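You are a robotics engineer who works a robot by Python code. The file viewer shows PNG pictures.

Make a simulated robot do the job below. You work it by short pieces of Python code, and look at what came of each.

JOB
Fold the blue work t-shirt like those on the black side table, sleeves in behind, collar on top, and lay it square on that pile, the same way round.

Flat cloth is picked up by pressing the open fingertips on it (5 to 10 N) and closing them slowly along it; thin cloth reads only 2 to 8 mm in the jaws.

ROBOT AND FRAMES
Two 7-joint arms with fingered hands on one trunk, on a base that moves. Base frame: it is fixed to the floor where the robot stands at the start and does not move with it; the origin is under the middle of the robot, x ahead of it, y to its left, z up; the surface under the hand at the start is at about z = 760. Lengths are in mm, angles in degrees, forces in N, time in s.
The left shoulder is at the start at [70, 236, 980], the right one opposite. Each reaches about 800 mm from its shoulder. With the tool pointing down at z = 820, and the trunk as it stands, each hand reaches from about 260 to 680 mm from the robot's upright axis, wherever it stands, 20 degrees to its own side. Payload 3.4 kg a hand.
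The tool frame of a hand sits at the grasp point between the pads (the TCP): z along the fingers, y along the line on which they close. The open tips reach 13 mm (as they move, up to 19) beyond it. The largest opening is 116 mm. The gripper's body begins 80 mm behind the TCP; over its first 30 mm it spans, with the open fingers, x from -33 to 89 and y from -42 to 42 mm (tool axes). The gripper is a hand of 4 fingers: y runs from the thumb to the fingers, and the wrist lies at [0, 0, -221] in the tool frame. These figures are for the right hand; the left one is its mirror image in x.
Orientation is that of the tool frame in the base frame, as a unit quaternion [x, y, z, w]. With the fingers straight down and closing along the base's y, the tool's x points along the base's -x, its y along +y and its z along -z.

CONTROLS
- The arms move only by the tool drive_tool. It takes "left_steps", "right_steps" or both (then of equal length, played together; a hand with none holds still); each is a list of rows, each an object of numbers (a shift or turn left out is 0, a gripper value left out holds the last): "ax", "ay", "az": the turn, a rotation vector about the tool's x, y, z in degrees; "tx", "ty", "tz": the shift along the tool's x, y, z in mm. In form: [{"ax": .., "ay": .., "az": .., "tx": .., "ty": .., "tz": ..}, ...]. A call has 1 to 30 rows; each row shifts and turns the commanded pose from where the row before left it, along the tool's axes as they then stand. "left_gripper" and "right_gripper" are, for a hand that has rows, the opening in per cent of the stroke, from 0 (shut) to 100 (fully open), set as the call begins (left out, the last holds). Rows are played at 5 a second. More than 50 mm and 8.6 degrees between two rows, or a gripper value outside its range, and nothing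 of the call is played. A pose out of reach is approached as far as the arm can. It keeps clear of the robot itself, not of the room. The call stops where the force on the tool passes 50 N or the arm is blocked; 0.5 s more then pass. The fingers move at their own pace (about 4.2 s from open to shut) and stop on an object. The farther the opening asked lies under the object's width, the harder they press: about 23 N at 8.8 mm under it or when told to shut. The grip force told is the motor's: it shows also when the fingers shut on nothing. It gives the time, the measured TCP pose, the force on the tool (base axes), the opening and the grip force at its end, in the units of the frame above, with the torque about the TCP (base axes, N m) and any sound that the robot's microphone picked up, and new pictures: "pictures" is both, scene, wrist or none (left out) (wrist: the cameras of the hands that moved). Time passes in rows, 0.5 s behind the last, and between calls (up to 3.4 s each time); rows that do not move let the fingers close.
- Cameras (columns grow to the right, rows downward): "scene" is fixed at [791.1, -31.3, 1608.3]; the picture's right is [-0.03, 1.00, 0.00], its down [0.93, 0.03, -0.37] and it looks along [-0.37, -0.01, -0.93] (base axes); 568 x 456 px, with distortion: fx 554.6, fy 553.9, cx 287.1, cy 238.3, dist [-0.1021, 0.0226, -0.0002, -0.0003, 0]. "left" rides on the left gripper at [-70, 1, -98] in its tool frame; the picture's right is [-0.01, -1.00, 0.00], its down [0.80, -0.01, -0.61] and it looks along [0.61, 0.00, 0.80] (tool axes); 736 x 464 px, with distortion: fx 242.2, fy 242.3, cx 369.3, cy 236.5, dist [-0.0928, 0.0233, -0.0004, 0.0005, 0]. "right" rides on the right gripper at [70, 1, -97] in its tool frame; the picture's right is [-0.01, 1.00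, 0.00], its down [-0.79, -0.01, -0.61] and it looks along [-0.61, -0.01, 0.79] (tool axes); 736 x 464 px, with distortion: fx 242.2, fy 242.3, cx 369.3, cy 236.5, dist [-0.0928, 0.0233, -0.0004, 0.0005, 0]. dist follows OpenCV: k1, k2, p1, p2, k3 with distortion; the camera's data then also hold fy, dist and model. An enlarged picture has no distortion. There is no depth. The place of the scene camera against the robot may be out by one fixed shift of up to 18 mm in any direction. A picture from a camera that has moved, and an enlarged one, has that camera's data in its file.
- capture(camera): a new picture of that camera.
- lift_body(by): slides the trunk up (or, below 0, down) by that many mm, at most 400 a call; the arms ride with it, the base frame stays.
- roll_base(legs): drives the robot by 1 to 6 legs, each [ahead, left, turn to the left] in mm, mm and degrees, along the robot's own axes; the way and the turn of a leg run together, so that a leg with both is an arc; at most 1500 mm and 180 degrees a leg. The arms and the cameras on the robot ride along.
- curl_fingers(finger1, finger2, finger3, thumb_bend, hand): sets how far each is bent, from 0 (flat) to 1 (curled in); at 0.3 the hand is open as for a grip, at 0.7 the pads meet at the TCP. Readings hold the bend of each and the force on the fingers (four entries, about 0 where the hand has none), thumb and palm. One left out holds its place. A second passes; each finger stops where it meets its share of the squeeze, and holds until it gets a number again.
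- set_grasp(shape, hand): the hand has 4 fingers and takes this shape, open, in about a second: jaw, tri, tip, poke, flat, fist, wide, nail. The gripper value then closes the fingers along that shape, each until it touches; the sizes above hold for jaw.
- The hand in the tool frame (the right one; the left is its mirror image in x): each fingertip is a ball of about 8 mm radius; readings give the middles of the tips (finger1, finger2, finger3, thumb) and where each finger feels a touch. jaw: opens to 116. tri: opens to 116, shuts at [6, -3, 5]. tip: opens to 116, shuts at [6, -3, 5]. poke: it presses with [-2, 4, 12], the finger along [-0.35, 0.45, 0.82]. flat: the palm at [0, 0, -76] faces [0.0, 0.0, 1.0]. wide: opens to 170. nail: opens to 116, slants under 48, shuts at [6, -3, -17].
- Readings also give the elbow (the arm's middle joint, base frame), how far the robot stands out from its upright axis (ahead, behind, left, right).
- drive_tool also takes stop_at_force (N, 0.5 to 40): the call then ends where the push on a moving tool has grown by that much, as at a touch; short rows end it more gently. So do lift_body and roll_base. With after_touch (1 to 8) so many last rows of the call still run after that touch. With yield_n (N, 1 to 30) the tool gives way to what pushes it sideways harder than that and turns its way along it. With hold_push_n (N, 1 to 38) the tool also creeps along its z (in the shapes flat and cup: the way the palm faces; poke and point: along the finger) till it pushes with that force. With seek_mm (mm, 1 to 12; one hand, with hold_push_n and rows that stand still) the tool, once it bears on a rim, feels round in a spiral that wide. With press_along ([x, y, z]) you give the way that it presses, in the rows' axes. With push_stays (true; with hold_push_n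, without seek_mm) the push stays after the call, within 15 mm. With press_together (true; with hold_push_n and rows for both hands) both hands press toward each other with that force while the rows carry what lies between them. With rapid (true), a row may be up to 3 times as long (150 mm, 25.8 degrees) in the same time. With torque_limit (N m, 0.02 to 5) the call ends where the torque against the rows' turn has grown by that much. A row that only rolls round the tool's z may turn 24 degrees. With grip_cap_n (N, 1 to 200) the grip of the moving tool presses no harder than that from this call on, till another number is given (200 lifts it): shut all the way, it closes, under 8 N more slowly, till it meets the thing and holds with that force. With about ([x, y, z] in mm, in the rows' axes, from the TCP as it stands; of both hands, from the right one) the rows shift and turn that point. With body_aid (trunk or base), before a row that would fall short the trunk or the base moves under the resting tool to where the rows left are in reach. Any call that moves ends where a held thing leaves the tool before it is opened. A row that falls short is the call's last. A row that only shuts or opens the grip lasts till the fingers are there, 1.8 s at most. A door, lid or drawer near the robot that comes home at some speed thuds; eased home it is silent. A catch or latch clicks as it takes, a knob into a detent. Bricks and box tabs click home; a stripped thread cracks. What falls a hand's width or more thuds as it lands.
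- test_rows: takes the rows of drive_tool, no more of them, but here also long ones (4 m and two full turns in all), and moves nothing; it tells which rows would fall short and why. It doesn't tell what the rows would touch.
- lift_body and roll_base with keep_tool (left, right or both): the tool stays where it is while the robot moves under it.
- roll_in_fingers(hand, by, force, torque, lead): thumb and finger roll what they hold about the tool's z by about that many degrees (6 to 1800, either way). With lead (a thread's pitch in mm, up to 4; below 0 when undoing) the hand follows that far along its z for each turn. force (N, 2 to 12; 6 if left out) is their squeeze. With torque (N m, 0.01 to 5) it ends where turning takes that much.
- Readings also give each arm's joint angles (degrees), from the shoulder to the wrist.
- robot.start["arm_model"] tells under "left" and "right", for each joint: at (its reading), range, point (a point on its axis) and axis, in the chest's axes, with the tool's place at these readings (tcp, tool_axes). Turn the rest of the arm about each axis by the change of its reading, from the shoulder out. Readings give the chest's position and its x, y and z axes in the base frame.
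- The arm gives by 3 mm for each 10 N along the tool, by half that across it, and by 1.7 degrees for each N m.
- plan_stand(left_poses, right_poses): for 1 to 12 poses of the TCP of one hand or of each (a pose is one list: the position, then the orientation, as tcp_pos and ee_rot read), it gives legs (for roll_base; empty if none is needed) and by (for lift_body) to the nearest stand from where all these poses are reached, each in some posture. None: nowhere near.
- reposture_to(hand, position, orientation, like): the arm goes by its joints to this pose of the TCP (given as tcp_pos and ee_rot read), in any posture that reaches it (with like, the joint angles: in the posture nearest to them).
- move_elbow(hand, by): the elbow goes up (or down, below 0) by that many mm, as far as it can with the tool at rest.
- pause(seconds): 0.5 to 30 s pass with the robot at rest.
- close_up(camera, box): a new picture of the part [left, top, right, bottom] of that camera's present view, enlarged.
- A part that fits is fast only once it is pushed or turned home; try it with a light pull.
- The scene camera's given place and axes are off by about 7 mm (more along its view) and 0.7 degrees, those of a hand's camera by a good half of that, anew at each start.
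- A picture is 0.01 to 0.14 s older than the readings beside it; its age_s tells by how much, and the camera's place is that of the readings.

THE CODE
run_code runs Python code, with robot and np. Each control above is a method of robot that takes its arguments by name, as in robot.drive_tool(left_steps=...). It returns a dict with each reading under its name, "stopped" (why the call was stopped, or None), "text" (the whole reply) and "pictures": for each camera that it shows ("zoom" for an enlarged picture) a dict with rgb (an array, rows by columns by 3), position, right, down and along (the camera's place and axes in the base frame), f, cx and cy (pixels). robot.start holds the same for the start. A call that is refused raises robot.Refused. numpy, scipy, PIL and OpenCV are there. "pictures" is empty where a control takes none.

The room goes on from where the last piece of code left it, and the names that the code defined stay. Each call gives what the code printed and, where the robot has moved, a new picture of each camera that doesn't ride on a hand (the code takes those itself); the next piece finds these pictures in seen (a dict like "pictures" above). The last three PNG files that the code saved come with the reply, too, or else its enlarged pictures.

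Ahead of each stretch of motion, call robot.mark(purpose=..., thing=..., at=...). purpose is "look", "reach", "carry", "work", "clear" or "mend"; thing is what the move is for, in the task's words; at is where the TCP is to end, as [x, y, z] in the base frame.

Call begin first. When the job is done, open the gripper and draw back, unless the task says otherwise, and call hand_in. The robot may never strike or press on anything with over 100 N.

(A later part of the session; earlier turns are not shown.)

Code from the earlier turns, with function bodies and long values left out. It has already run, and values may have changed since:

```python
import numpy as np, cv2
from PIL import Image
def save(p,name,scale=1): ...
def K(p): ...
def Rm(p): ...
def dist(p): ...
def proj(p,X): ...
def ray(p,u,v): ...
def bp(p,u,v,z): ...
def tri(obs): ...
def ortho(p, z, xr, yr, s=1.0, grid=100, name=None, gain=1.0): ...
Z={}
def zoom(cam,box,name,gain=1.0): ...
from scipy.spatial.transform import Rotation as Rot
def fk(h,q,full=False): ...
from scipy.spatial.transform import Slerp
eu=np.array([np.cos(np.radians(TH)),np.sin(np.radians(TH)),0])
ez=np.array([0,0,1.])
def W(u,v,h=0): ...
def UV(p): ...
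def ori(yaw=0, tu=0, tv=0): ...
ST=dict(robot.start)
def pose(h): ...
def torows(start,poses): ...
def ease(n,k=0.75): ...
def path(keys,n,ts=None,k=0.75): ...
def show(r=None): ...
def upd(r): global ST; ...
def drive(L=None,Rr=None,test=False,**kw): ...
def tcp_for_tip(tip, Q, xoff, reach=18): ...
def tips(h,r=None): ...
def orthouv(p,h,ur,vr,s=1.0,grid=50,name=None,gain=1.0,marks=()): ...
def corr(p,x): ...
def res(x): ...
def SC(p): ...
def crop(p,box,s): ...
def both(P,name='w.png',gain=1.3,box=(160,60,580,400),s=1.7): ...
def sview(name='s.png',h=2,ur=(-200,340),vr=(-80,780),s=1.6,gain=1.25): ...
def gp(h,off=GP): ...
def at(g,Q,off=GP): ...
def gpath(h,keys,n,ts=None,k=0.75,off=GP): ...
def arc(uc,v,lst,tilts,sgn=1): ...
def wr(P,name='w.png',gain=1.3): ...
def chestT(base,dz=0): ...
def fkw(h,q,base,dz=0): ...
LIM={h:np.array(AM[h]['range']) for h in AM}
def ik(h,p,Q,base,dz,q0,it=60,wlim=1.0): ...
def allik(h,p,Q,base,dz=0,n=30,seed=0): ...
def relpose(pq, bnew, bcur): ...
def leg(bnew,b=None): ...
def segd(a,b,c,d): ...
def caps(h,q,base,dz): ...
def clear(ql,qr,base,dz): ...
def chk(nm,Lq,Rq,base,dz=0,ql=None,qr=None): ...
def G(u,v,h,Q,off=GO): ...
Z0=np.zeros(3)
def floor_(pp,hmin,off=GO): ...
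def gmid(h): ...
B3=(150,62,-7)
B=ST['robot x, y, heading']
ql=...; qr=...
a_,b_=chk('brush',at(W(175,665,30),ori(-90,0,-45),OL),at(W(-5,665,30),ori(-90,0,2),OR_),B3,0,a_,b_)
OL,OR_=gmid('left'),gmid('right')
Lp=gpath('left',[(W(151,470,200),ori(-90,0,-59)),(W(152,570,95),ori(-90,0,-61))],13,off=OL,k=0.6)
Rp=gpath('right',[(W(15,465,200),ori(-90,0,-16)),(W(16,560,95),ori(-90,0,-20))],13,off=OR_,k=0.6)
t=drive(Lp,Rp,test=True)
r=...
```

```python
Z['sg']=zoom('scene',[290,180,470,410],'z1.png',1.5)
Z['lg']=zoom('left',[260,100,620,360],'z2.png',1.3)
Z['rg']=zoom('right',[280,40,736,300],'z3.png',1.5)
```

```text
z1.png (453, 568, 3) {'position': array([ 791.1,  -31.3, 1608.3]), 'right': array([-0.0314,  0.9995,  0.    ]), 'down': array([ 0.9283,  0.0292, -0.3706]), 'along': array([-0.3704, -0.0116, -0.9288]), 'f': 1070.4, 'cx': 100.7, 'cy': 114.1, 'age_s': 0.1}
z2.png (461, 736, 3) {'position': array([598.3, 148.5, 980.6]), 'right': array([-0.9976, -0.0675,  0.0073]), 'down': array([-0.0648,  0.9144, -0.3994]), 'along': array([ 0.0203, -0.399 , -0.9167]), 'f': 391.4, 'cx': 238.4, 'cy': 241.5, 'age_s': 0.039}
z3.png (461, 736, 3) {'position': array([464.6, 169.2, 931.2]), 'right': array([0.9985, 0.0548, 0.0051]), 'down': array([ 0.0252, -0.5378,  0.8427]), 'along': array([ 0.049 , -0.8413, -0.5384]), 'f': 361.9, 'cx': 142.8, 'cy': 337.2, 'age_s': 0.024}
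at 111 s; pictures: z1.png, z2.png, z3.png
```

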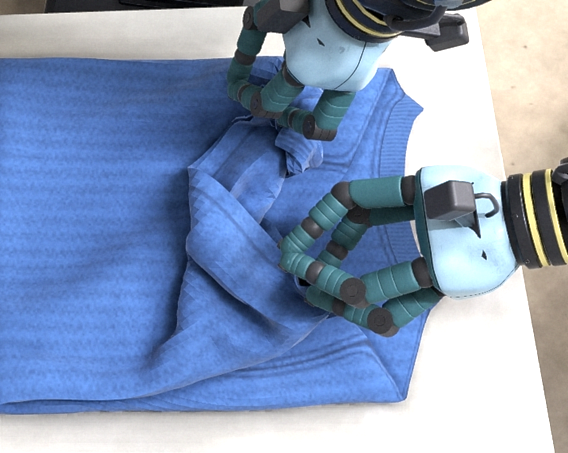

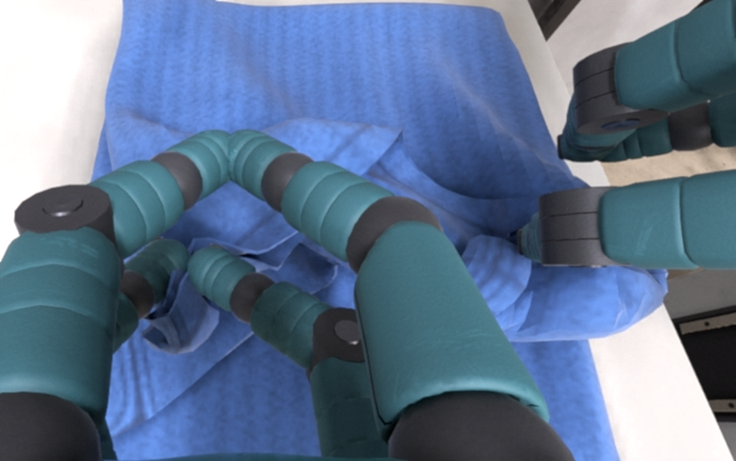

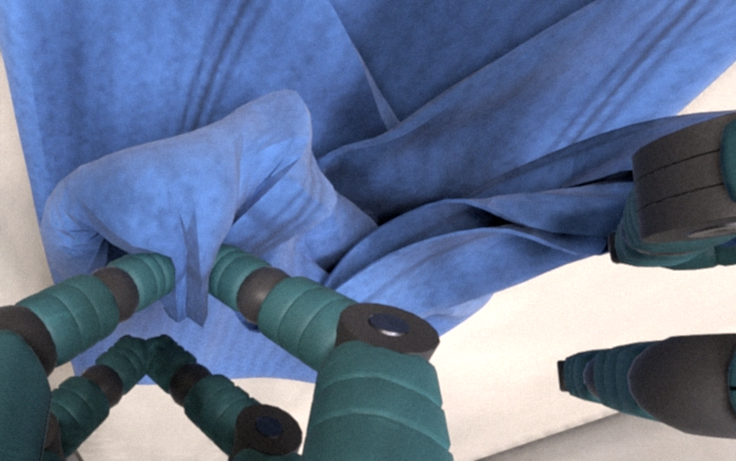

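```python
OL,OR_=gmid('left'),gmid('right')
Lp=gpath('left',[(W(197,580,82),ori(-90,0,-61))],11,off=OL,k=0.3)
Rp=gpath('right',[(W(-10,566,82),ori(-90,0,-21))],11,off=OR_,k=0.3)
t=drive(Lp,Rp,test=True)
if t['text'].startswith('every'):
    r=drive(Lp,Rp,stop_at_force=4,pictures='wrist');P=r['pictures'];wr(P,gain=1.3);p=sview(ur=(-200,340),vr=(200,780),s=2)
    for h in('left','right'): print(h,[UV(t).tolist() for t in tips(h)])
    Z['sg']=zoom('scene',[290,180,470,410],'z1.png',1.5)
```

```text
every row is in reach
left fingertips at the last pose, as now bent (base frame): [[652.0, 95.0, 873.0], [669.0, 117.0, 841.0], [653.0, 119.0, 843.0], [643.0, 95.0, 874.0]]
right fingertips at the last pose, as now bent (base frame): [[465.0, 91.0, 842.0], [449.0, 54.0, 852.0], [440.0, 53.0, 853.0], [444.0, 89.0, 842.0]]
t 113.3 stopped None base [149.4, 62.2, -7.0] chest z 980.9
  left [644.4, 108.6, 859.9] uv [179.7 571.2  99.9] F [-1.4, 2.0, 2.2] gap 0.0 grip 22.9 ff [0.1, 0.1, 0.0, 0.0, 0.0, 0.0] 
     q [87.1, 67.4, -88.7, 109.7, -43.7, 44.9, -148.1] elbow [408.0, 511.0, 975.0]
  right [443.5, 73.1, 851.6] uv [-23.2 549.4  91.6] F [-0.3, -1.0, -0.7] gap 0.0 grip 23.0 ff [0.0, 0.0, 0.0, 0.0, 0.0, 0.0] 
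     q [129.8, -8.5, -101.9, 98.9, 126.7, -90.9, 85.3] elbow [408.0, -139.0, 1147.0]
left [[186.9, 556.6, 114.1], [204.4, 578.5, 81.7], [188.7, 580.9, 83.8], [177.1, 558.0, 114.9]]
right [[-0.0, 566.3, 82.2], [-18.7, 529.4, 92.8], [-28.4, 529.7, 93.9], [-20.7, 564.9, 83.1]]
z1.png (453, 568, 3) {'position': array([ 791.1,  -31.3, 1608.3]), 'right': array([-0.0314,  0.9995,  0.    ]), 'down': array([ 0.9283,  0.0292, -0.3706]), 'along': array([-0.3704, -0.0116, -0.9288]), 'f': 1070.4, 'cx': 100.7, 'cy': 114.1, 'age_s': 0.102}
at 116 s; pictures: scene, w.png, s.png, z1.png
```

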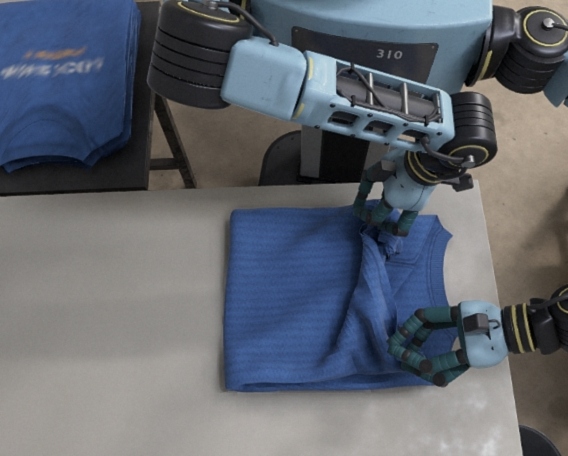

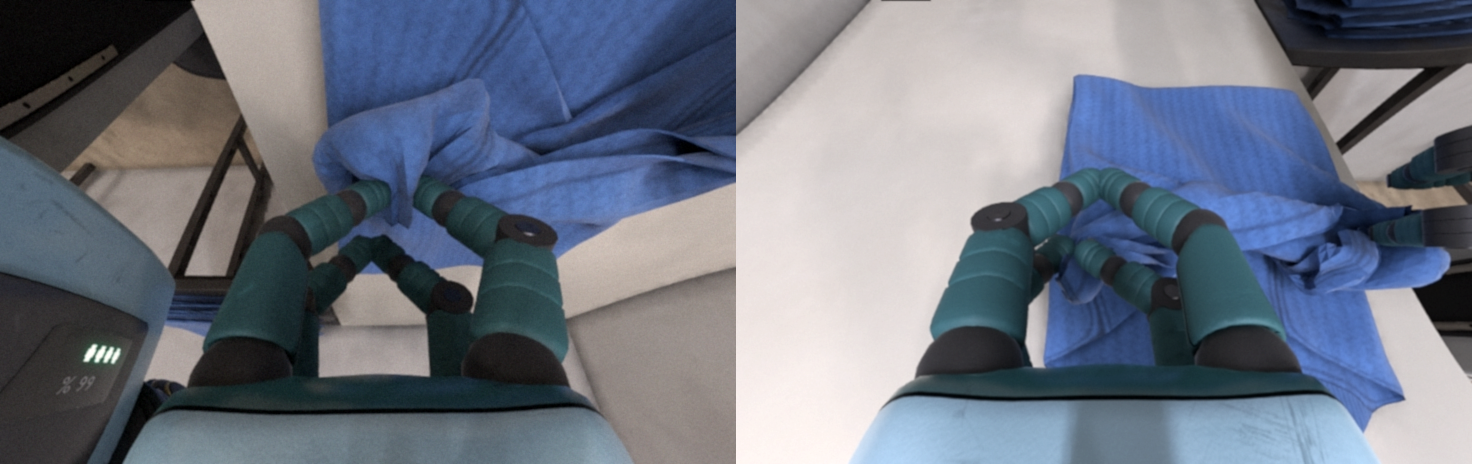

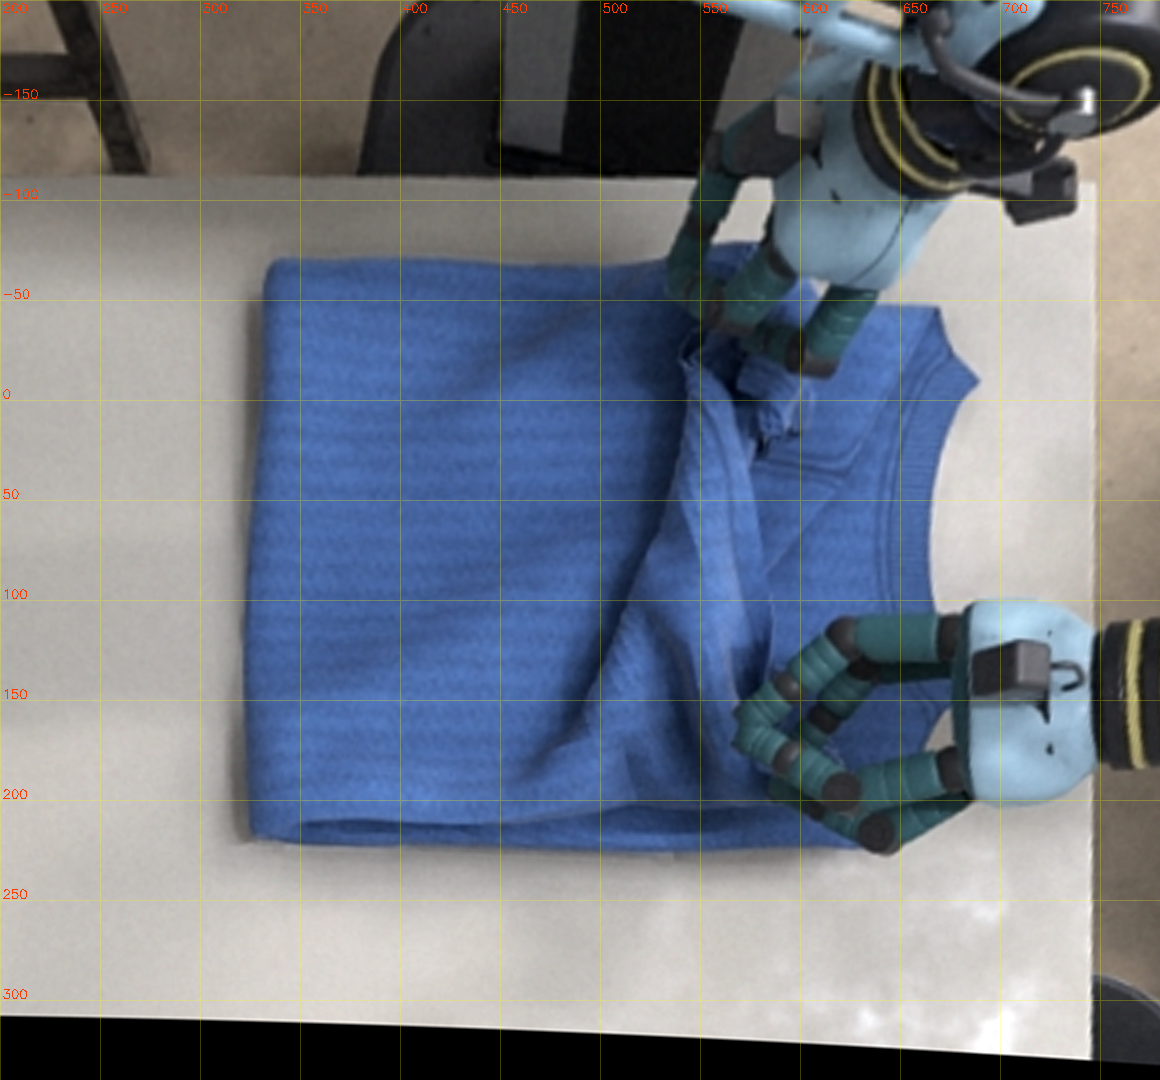

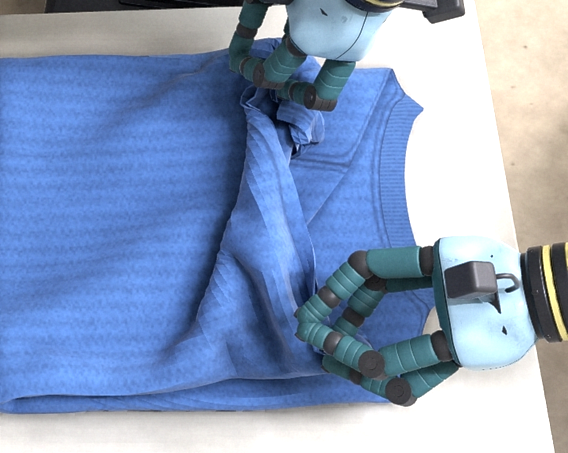

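```python
OL,OR_=gmid('left'),gmid('right')
Lp=gpath('left',[(W(203,591,33),ori(-90,0,-61))],7,off=OL)
Rp=gpath('right',[(W(-15,578,33),ori(-90,0,-22))],7,off=OR_)
t=drive(Lp,Rp,test=True)
if t['text'].startswith('every'):
    r=drive(Lp,Rp)
    p=sview('s0.png',ur=(-200,340),vr=(200,780),s=2)
    robot.mark(purpose='clear',thing='blue work t-shirt: let go of the hem',at=[float(x) for x in pose('left')[0].round()])
    pl,pr=pose('left'),pose('right')
    Lp=path([pl,(pl[0]+10*eu,pl[1])],11,k=0);Rp=path([pr,(pr[0]+4*eu,pr[1])],11,k=0)
    r=drive(Lp,Rp,left_gripper=43,right_gripper=46,pictures='wrist');P=r['pictures'];wr(P,gain=1.3);p=sview(ur=(-200,340),vr=(200,780),s=2)
    for h in('left','right'): print(h,[UV(t).tolist() for t in tips(h)])
```

```text
every row is in reach
left fingertips at the last pose, as now bent (base frame): [[658.0, 107.0, 823.0], [675.0, 129.0, 792.0], [659.0, 131.0, 794.0], [649.0, 107.0, 824.0]]
right fingertips at the last pose, as now bent (base frame): [[460.0, 104.0, 792.0], [443.0, 66.0, 803.0], [434.0, 66.0, 804.0], [439.0, 101.0, 792.0]]
t 121.9 stopped None base [149.4, 62.2, -7.0] chest z 980.7
  left [650.3, 120.5, 810.2] uv [186.4 582.7  50.2] F [-1.1, 2.3, 2.6] gap 0.0 grip 23.3 ff [0.1, 0.1, 0.0, 0.1, 0.1, 0.0] 
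     q [79.7, 67.5, -88.9, 106.9, -42.1, 43.0, -157.3] elbow [406.0, 512.0, 958.0]
  right [438.3, 85.4, 802.4] uv [-27.5 562.1  42.4] F [-0.6, -1.1, 0.4] gap 0.0 grip 22.8 ff [0.1, 0.0, 0.0, 0.1, 0.0, 0.0] 
     q [126.6, -14.3, -106.2, 98.0, 124.5, -85.6, 87.8] elbow [414.0, -113.0, 1128.0]
t 126.0 stopped None base [149.4, 62.2, -7.0] chest z 980.6
  left [660.0, 120.8, 810.0] uv [196.1 582.3  50. ] F [-1.7, 2.3, 2.6] gap 49.7 grip 0.0 ff [0.0, 0.0, 0.0, 0.0, 0.1, 0.0] 
     q [79.5, 65.9, -88.3, 104.2, -41.7, 44.1, -158.0] elbow [412.0, 507.0, 956.0]
  right [442.1, 85.5, 801.7] uv [-23.7 561.9  41.7] F [-1.2, -0.6, 0.4] gap 53.5 grip 0.0 ff [0.0, 0.0, 0.1, 0.0, 0.1, 0.0] 
     q [126.2, -14.3, -106.6, 97.3, 124.2, -85.8, 87.2] elbow [415.0, -113.0, 1127.0]
left [[228.7, 569.7, 65.3], [228.3, 587.9, 30.7], [162.5, 586.0, 30.9], [162.2, 568.3, 63.3]]
right [[10.0, 578.3, 30.5], [11.1, 541.9, 44.2], [-57.7, 542.5, 43.6], [-58.2, 577.4, 29.8]]
at 128 s; pictures: scene, s0.png, w.png, s.png
```

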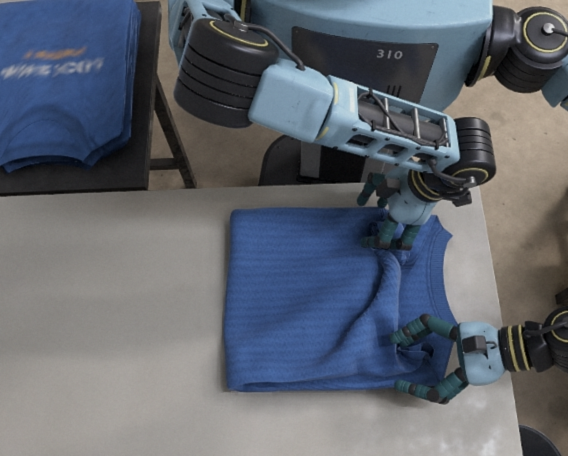

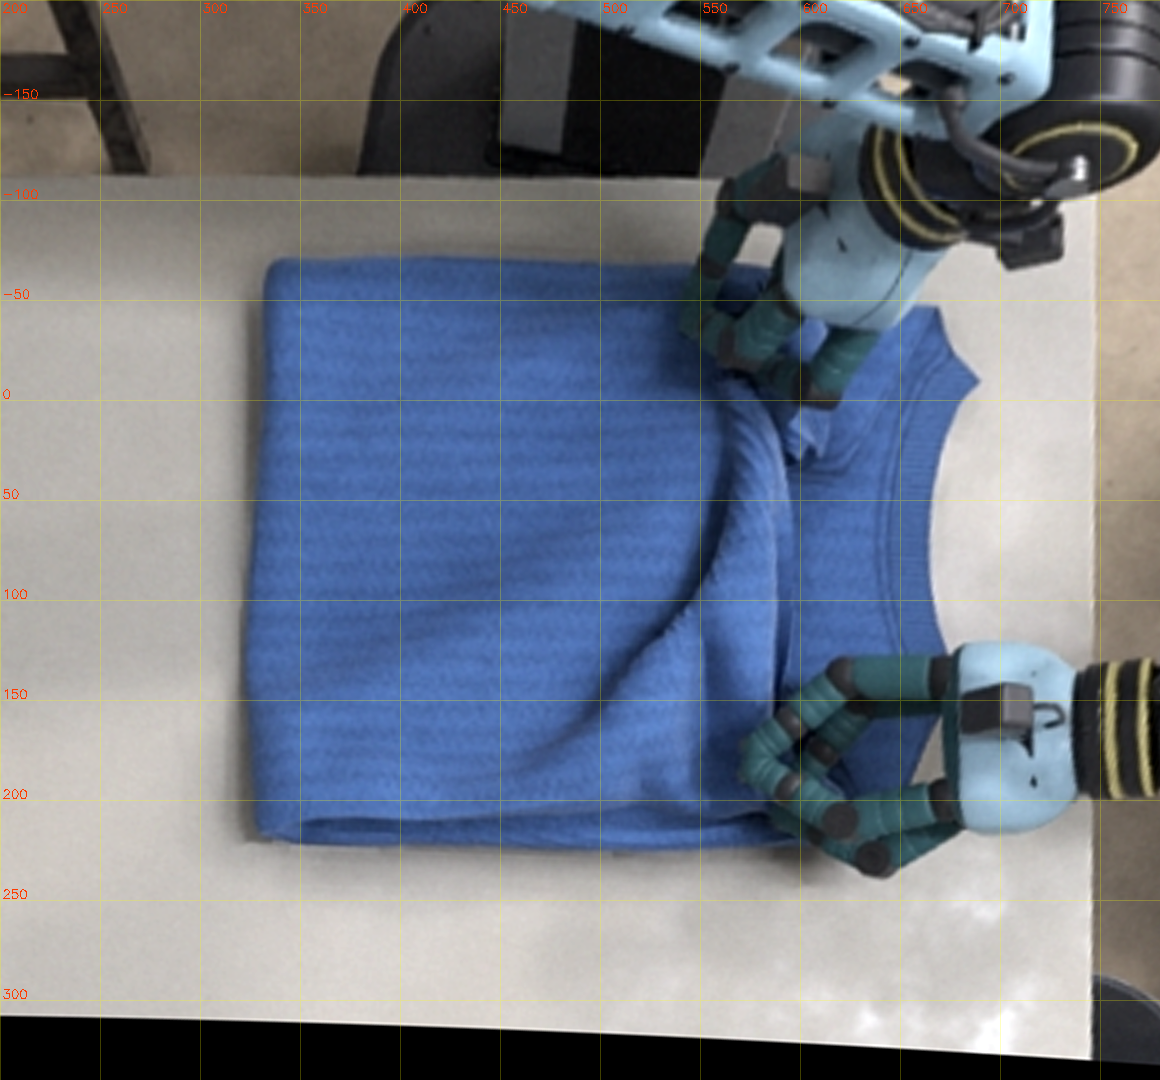

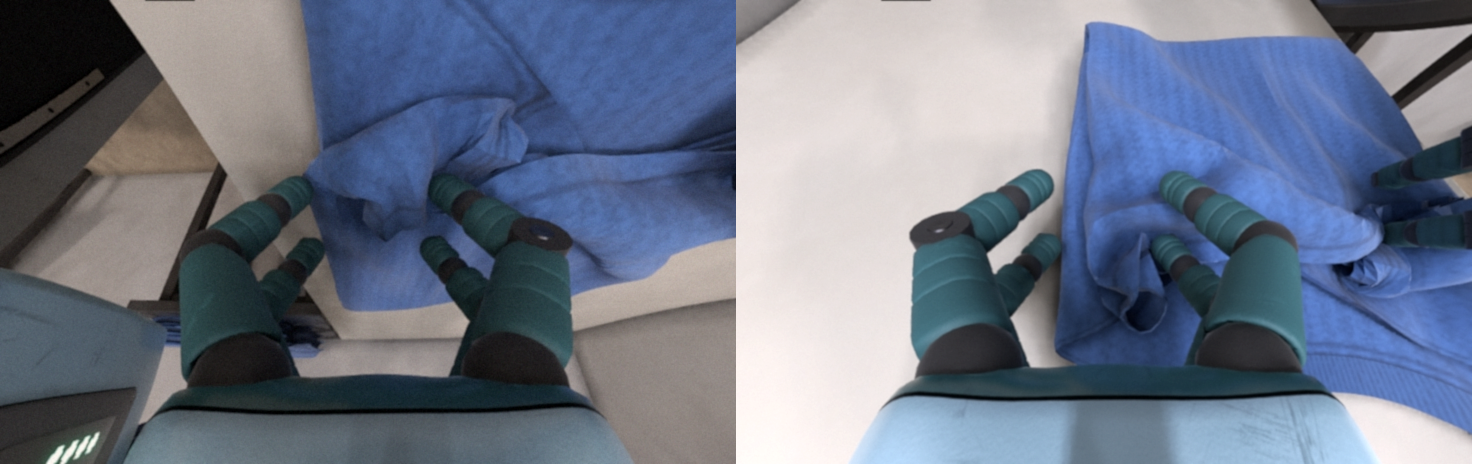

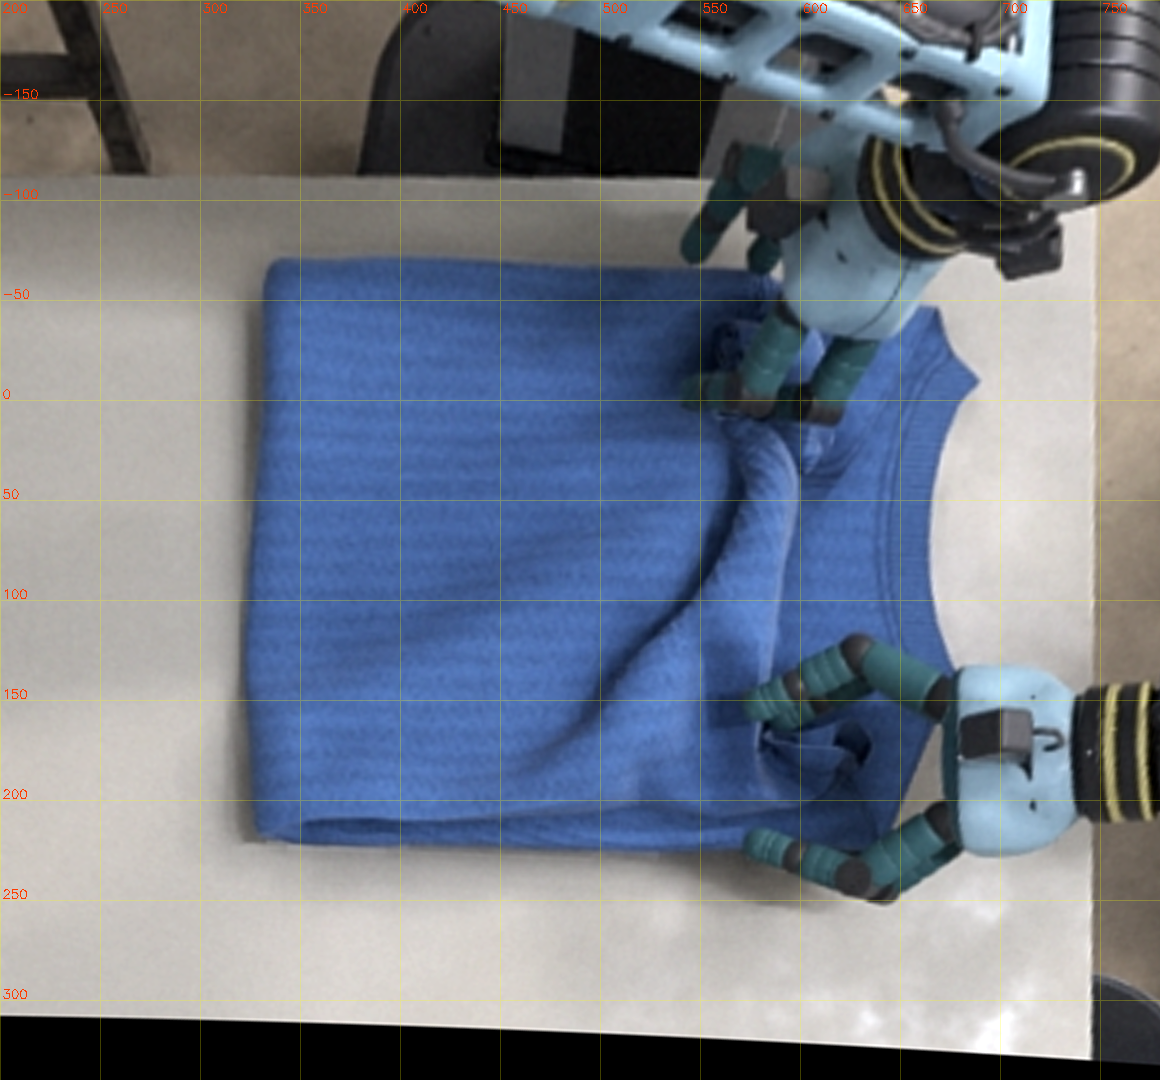

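```python
def marg(h,q): 
    m=np.minimum(q-LIM[h][:,0],LIM[h][:,1]-q);m[3]=min(m[3],q[3]-20);return m
def pilepose(u,h,tu,vc=8,yl=85,tvL=-8,tvR=-12,hw=(97,78)):
    return G(u,vc+hw[0],h,ori(yl,tu,tvL),Z0),G(u,vc-hw[1],h,ori(-90,tu,tvR),Z0)
stroke=[(-240,335,5),(-360,255,12),(-460,145,18),(-500,70,20)]
res_=[]
for hd in (-50,-56,-62):
  for bx in (-75,-40,-5):
    for dz in (110,200):
        B5=(bx,-25,hd);a_=np.array([125,0,-105,80,-70,100,130.]);b_=np.array([110,20,-85,60,90,-95,-20.]);ms=[];cl=[];er=0
        for u_,h_,tu_ in stroke:
            Lq,Rq=pilepose(u_,h_,tu_)
            a_,e1,_=ik('left',*Lq,B5,dz,a_,it=35);b_,e2,_=ik('right',*Rq,B5,dz,b_,it=35)
            er=max(er,e1,e2);ms.append(np.r_[marg('left',a_),marg('right',b_)]);cl.append(clear(a_,b_,B5,dz))
        ms=np.array(ms);print(B5,dz,'err',round(er),'min margin',round(ms.min()),ms.min(0).round().astype(int),np.array(cl).min(0))
```

```text
(-75, -25, -50) 110 err 75 min margin -9 [ 43   0  45  49  57  17  22  58  12  62  -9  74  13 139] [ 21  38 109]
(-75, -25, -50) 200 err 84 min margin 0 [ 52   0  43  42  35  18  22  66  30  57  26  75  22 157] [21 38 99]
(-40, -25, -50) 110 err 124 min margin 0 [ 41   0  46  47  55  15  21  55  33  55  22  68  15 154] [ 21  38 114]
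(-40, -25, -50) 200 err 157 min margin 0 [ 51   0  44  36  34  17  22  64  40  55  26  73  22 156] [21 38 94]
(-5, -25, -50) 110 err 158 min margin 0 [ 40   0  47  47  55  15  21  53  43  53  20  64  15 148] [ 21  38 112]
(-5, -25, -50) 200 err 212 min margin 0 [ 49   0  45  33  35  16  21  62  49  53  23  71  23 152] [21 38 93]
(-75, -25, -56) 110 err 689 min margin -12 [ 41   0  42  53  65  20  16  16   0  42 -12  83  16  41] [-23  38 103]
(-75, -25, -56) 200 err 19 min margin 0 [ 51   0  41  47  42  19  16  67  11  62   0  81  22 144] [ 15  38 108]
(-40, -25, -56) 110 err 74 min margin 0 [ 40   0  44  49  59  16  16  57  14  60   2  72  14 142] [ 21  38 107]
(-40, -25, -56) 200 err 83 min margin 0 [ 49   0  41  41  36  16  16  66  28  57  29  74  22 153] [21 38 99]
(-5, -25, -56) 110 err 126 min margin 0 [ 38   0  45  45  57  14  16  55  30  56  25  66  15 148] [ 19  38 112]
(-5, -25, -56) 200 err 164 min margin 0 [ 48   0  42  34  36  16  16  64  37  55  28  72  23 150] [20 38 95]
(-75, -25, -62) 110 err 56 min margin -12 [ 39   4  39  46  72  19  11  56   0  66 -12  77  14 132] [ 19  38 104]
(-75, -25, -62) 200 err 147 min margin 4 [ 50   5  40  40  47  20  11  73  17  63   4  83  19 153] [ 21 -19 123]
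(-40, -25, -62) 110 err 605 min margin -12 [ 38   0  40  48  67  20  11  16   0  46 -12  79  11  27] [  3  38 104]
(-40, -25, -62) 200 err 18 min margin 0 [ 48   0  39  41  44  18  10  67  11  61   7  78  22 145] [ 14  38 108]
(-5, -25, -62) 110 err 76 min margin 0 [ 37   0  42  47  61  15  12  57  14  60   7  70  14 142] [ 21  38 105]
(-5, -25, -62) 200 err 87 min margin 0 [ 47   0  39  40  38  15  10  65  25  58  30  73  23 147] [21 38 99]
at 128 s; pictures: none, as the robot has not moved
```

```python
stroke=[(-250,328,18),(-360,255,14),(-455,145,8),(-492,75,4),(-520,82,2)]
for hd,bx,dz in [(-56,-40,170),(-58,-30,170),(-60,-20,170),(-58,-50,170),(-62,-30,200),(-56,-60,200),(-60,-40,140)]:
        B5=(bx,-25,hd);a_=np.array([125,0,-105,80,-70,100,130.]);b_=np.array([110,20,-85,60,90,-95,-20.]);ms=[];cl=[];er=[]
        for u_,h_,tu_ in stroke:
            Lq,Rq=pilepose(u_,h_,tu_)
            a_,e1,_=ik('left',*Lq,B5,dz,a_,it=35);b_,e2,_=ik('right',*Rq,B5,dz,b_,it=35)
            er.append((round(e1),round(e2)));ms.append(np.r_[marg('left',a_),marg('right',b_)]);cl.append(clear(a_,b_,B5,dz))
        ms=np.array(ms);print(B5,dz,er,ms.min(0).round().astype(int),np.array(cl).min(0))
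B4=(135,25,-36)
for dz in (0,120,170):
    a_,b_=chk('pick %d'%dz,G(174,338,22,ori(-3,-8,0),Z0),G(-1,342,22,ori(-178,-10,0),Z0),B4,dz,[100,30,-95,90,-80,90,20],[104,30,-99,110,97,-85,150])
```

```text
(-40, -25, -56) 170 [(0, 0), (0, 0), (0, 0), (0, 0), (0, 0)] [ 42   2  41  50  53  25  17  67  42  59  33  74  31 160] [ 21  38 105]
(-30, -25, -58) 170 [(0, 0), (0, 0), (0, 0), (0, 0), (0, 0)] [ 41   3  41  48  53  25  15  67  41  59  34  74  31 159] [ 21  38 105]
(-20, -25, -60) 170 [(0, 0), (0, 0), (0, 0), (0, 0), (0, 0)] [ 40   3  40  46  52  25  13  67  39  59  35  73  31 158] [ 21  38 105]
(-50, -25, -58) 170 [(0, 0), (0, 0), (0, 0), (0, 0), (0, 0)] [ 42   7  40  48  54  24  16  67  36  59  36  75  31 157] [ 21  38 115]
(-30, -25, -62) 200 [(0, 0), (0, 0), (0, 0), (0, 0), (0, 0)] [ 43   8  38  41  46  26  11  70  35  59  40  76  34 157] [ 21  38 120]
(-60, -25, -56) 200 [(0, 0), (0, 0), (0, 0), (0, 0), (0, 0)] [ 46   6  40  47  48  26  17  70  39  60  38  77  33 160] [ 21  38 117]
(-40, -25, -60) 140 [(0, 0), (0, 0), (0, 0), (0, 0), (0, 0)] [ 37   7  41  49  61  22  13  64  32  58  35  72  29 154] [ 21  38 106]
pick 0 L [ 98  41 -98  86 -75  89  -9] 0 R [101  -2 -98  83 110 -90 131] 0 arms/wall/chest (22, 252, 154)
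pick 120 L [ 80  39 -94  82 -88  80 -11] 0 R [ 81  -3 -98  79  89 -88 131] 0 arms/wall/chest (22, 255, 154)
pick 170 L [ 74  37 -93  78 -92  77 -13] 0 R [ 71  -4 -96  75  79 -88 128] 0 arms/wall/chest (22, 266, 141)
at 128 s; pictures: none, as the robot has not moved
```

```python
robot.mark(purpose='clear',thing='blue work t-shirt: draw back from the hem',at=[float(x) for x in (pose('left')[0]+170*ez).round()])
r=upd(robot.lift_body(by=170))
if r['stopped']: print(r['text'][:200])
robot.mark(purpose='reach',thing='folded blue work t-shirt: its fold edge',at=[float(x) for x in W(180,335,25).round()])
r=upd(robot.roll_base(legs=[leg(B4)]))
P={c:robot.capture(camera=c)['pictures'][c] for c in('left','right')};wr(P)
p=sview(ur=(-200,340),vr=(200,780),s=2,h=12)
```

```text
t 130.4 stopped None base [149.4, 62.2, -7.0] chest z 1150.0
  left [660.6, 121.4, 978.9] uv [196.7 582.9 218.9] F [-1.2, 2.8, 1.4] gap 49.7 grip 0.0 ff [0.0, 0.1, 0.0, 0.0, 0.1, 0.0] 
     q [81.5, 65.9, -90.7, 104.1, -40.3, 43.7, -159.0] elbow [413.0, 507.0, 1129.0]
  right [442.7, 85.8, 970.9] uv [-23.1 562.2 210.9] F [-0.7, -0.8, -0.7] gap 53.8 grip 0.1 ff [0.1, 0.0, 0.0, 0.0, 0.0, 0.0] 
     q [126.4, -14.4, -106.7, 97.3, 124.4, -85.5, 87.0] elbow [415.0, -113.0, 1297.0]
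t 132.6 stopped None base [135.4, 23.6, -35.6] chest z 1149.5
  left [611.1, -169.8, 979.8] uv [127.5 295.7 219.8] F [0.4, 2.5, 2.3] gap 49.7 grip 0.1 ff [0.0, 0.1, 0.0, 0.0, 0.0, 0.0] 
     q [81.7, 66.0, -90.7, 104.3, -40.5, 43.7, -158.6] elbow [581.0, 289.0, 1129.0]
  right [403.3, -95.2, 971.7] uv [-74.7 384.3 211.7] F [-1.2, -0.4, -1.0] gap 53.8 grip 0.0 ff [0.0, 0.0, 0.0, 0.0, 0.0, 0.0] 
     q [126.5, -14.4, -106.5, 97.3, 124.5, -85.7, 87.1] elbow [283.0, -256.0, 1297.0]
at 133 s; pictures: scene, w.png, s.png
```

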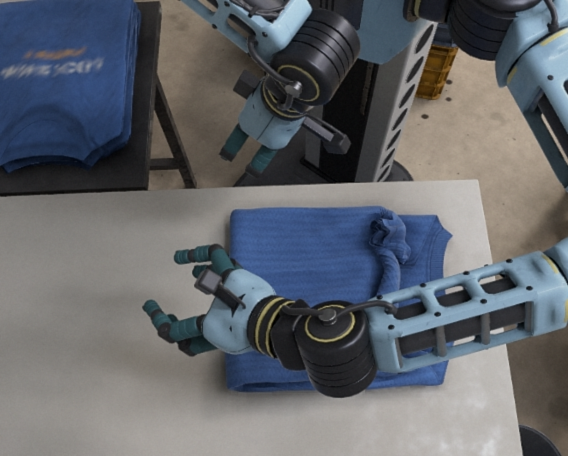

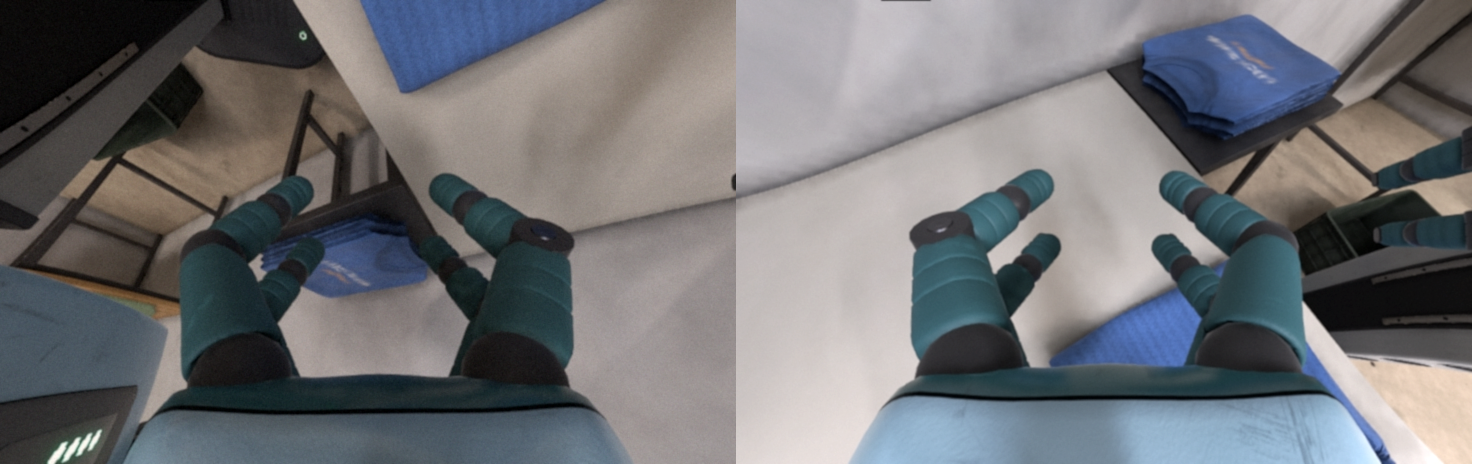

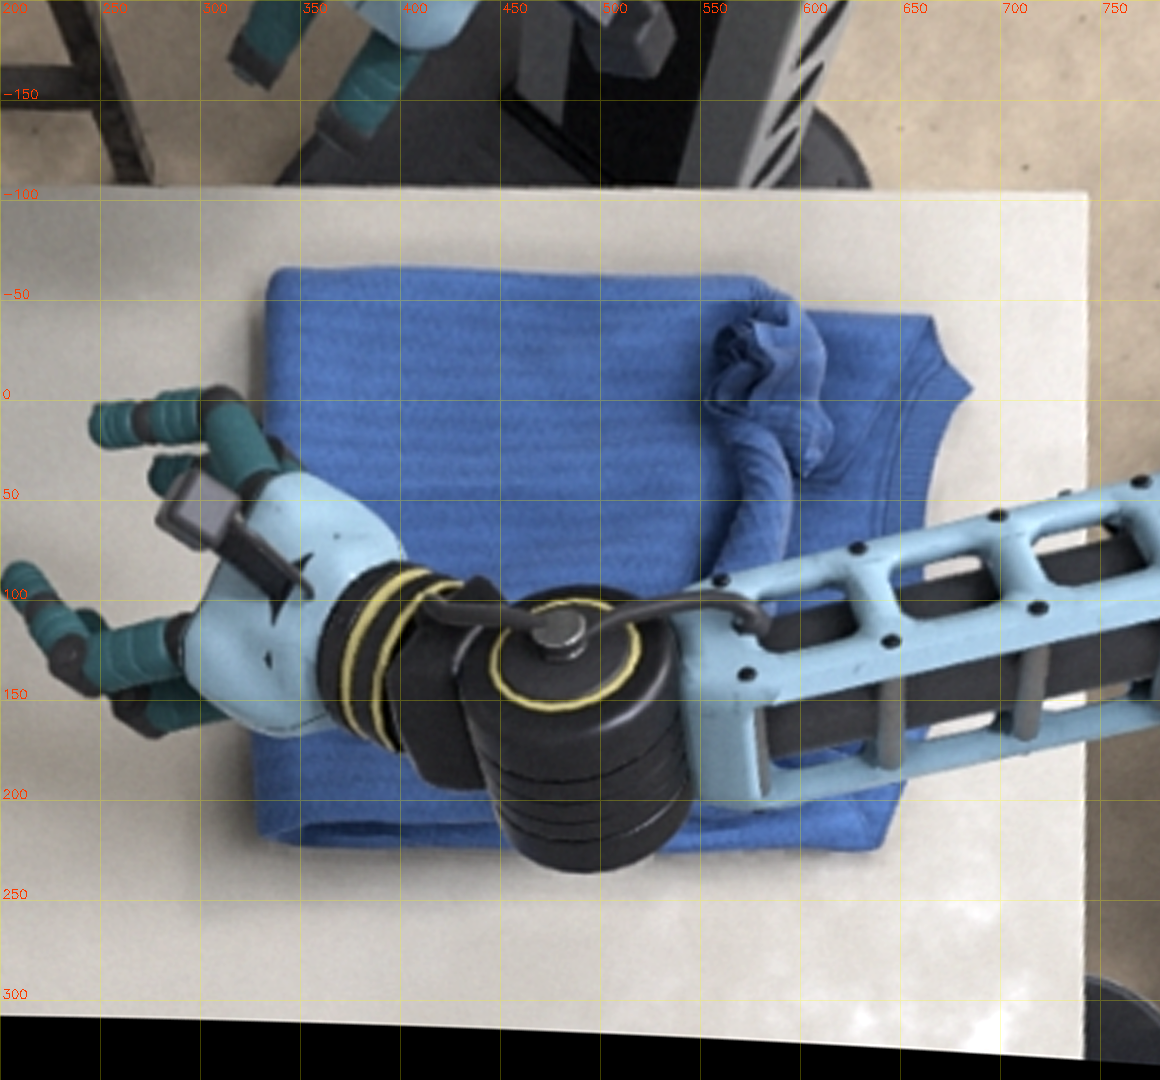

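```python
P4=dict(P)
Z['r_back']=zoom('right',[0,0,420,330],'z1.png',2.0)
Z['l_back']=zoom('left',[470,0,736,300],'z2.png',1.6)
a=ortho(P['right'],0,(-1100,500),(-800,500),0.55,gain=2.0);b=ortho(P['left'],0,(-1100,500),(-800,500),0.55,gain=1.6)
Image.fromarray(np.hstack([a,b])).save('a.png')
```

```text
z1.png (461, 736, 3) {'position': array([ 446.3,   -3.8, 1036.1]), 'right': array([ 0.9039, -0.4278,  0.0028]), 'down': array([-0.2208, -0.4611,  0.8595]), 'along': array([-0.3663, -0.7775, -0.5112]), 'f': 309.2, 'cx': 530.1, 'cy': 331.3, 'age_s': 0.028}
z2.png (461, 736, 3) {'position': array([ 633.1, -123.3, 1088.3]), 'right': array([-0.9086,  0.4176,  0.0013]), 'down': array([ 0.3819,  0.8324, -0.4015]), 'along': array([-0.1688, -0.3643, -0.9158]), 'f': 340.0, 'cx': 152.9, 'cy': 363.7, 'age_s': 0.042}
at 133 s; pictures: z1.png, z2.png, a.png
```

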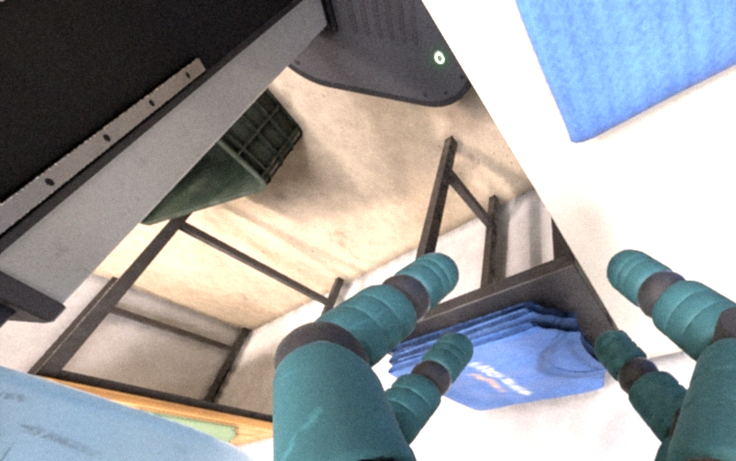

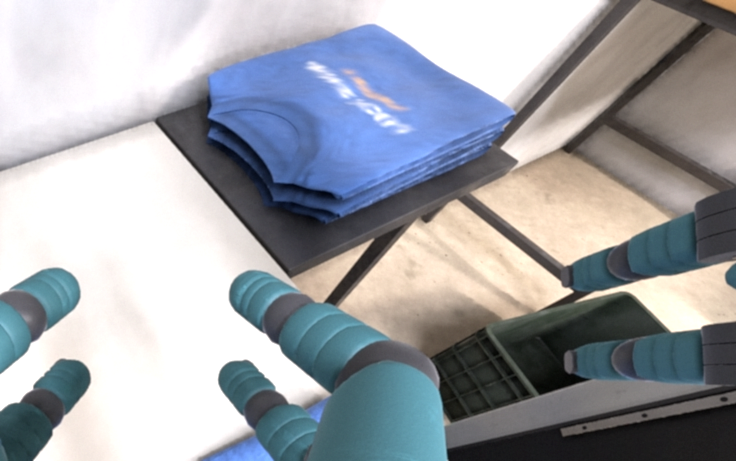

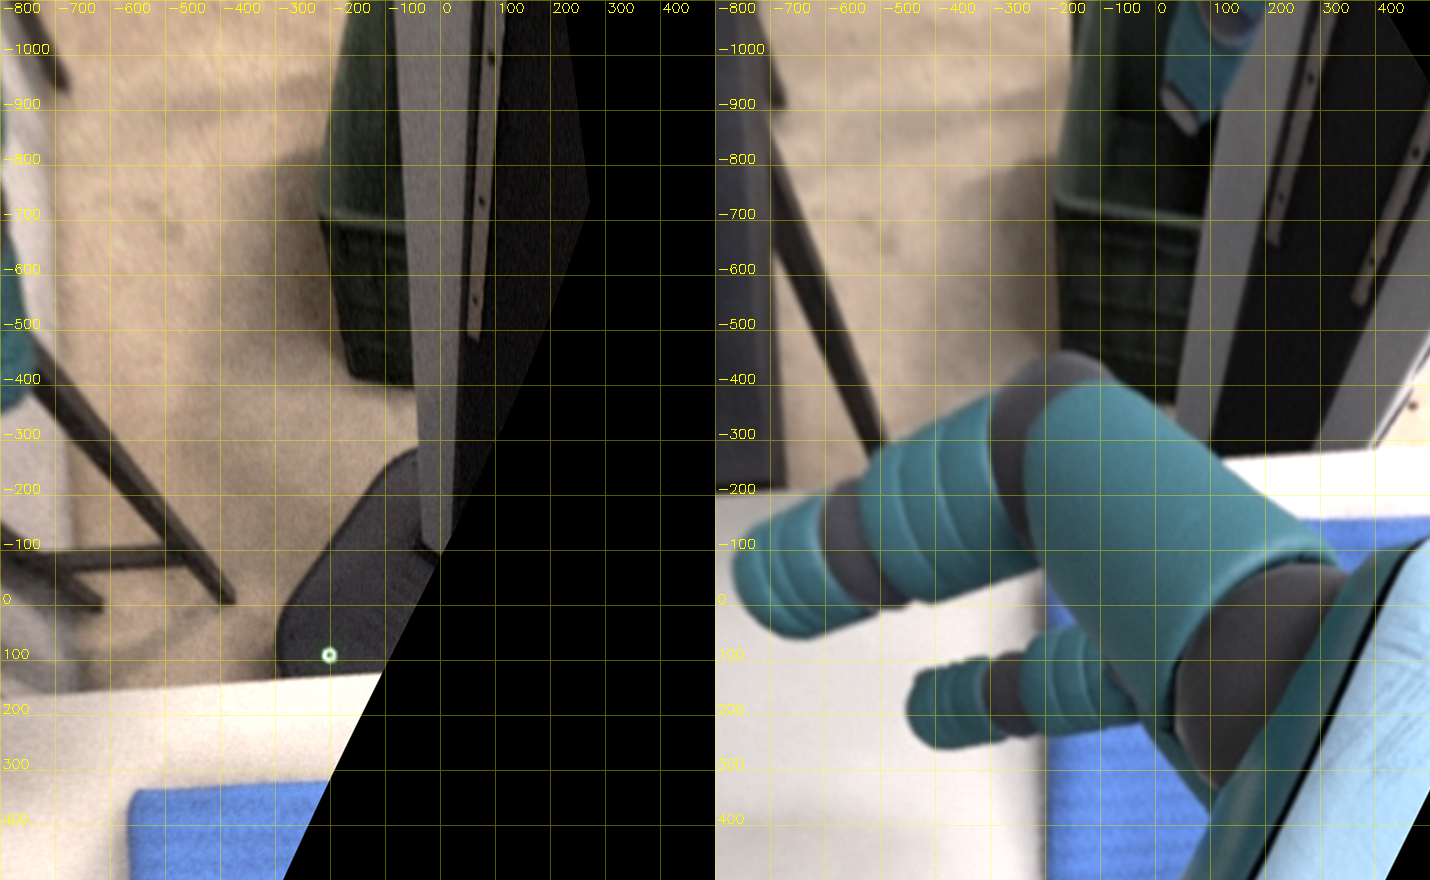

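```python
GT=np.array([0,0,5.])
QL=ori(-4,0,10);QR=ori(-180,0,10)
eL=at(W(183,338,62),QL,GT);eR=at(W(-8,341,62),QR,GT)
pl,pr=pose('left'),pose('right')
sl=Slerp([0,1],Rot.concatenate([pl[1],QL]));sr_=Slerp([0,1],Rot.concatenate([pr[1],QR]))
Lp=path([pl,(W(182,322,150),sl(0.62)),eL],24,ts=[0,.58,1],k=0.55)
Rp=path([pr,(W(-32,352,150),sr_(0.62)),eR],24,ts=[0,.58,1],k=0.55)
rw=torows(pl,Lp);print(max(np.linalg.norm([a['ax'],a['ay'],a['az']]) for a in rw))
t=drive(Lp,Rp,test=True)
if t['text'].startswith('every'):
    r=drive(Lp,Rp,left_gripper=42,right_gripper=42,pictures='wrist');P=r['pictures'];wr(P)
    for h in('left','right'): print(h,[UV(t).tolist() for t in tips(h)])
    a=orthouv(P['left'],11,(110,260),(270,420),3.5,marks=[UV(t) for t in tips('left')],gain=1.3,grid=25)
    b=orthouv(P['right'],11,(-90,60),(270,420),3.5,marks=[UV(t) for t in tips('right')],gain=1.5,grid=25)
    Image.fromarray(np.hstack([b,a])).save('a.png')
```

```text
7.597711300121899
every row is in reach
left fingertips at the last pose, as now bent (base frame): [[682.0, -91.0, 828.0], [644.0, -91.0, 828.0], [644.0, -157.0, 816.0], [681.0, -156.0, 816.0]]
right fingertips at the last pose, as now bent (base frame): [[494.0, -167.0, 816.0], [456.0, -169.0, 816.0], [452.0, -102.0, 828.0], [489.0, -98.0, 828.0]]
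t 138.0 stopped None base [135.4, 23.6, -35.6] chest z 1149.5
  left [663.3, -124.6, 827.1] uv [182.7 337.3  67.1] F [0.1, 0.3, 0.1] gap 49.4 grip 0.1 ff [0.1, 0.0, 0.0, 0.0, 0.1, 0.1] 
     q [96.0, 28.1, -118.1, 78.7, -79.9, 76.5, -7.0] elbow [599.0, 113.0, 1163.0]
  right [472.9, -134.5, 827.1] uv [ -8.  340.3  67.1] F [0.9, -0.2, -0.1] gap 47.8 grip 0.1 ff [0.0, 0.1, 0.1, 0.0, 0.1, 0.0] 
     q [110.1, -2.4, -128.0, 95.5, 121.1, -45.1, 127.2] elbow [288.0, -334.0, 1227.0]
left [[204.2, 368.7, 68.8], [165.2, 371.0, 68.3], [161.5, 306.9, 56.2], [198.8, 303.8, 55.4]]
right [[11.0, 309.4, 56.8], [-27.1, 309.8, 56.2], [-26.9, 373.3, 67.5], [9.8, 372.1, 67.2]]
at 138 s; pictures: scene, w.png, a.png
```

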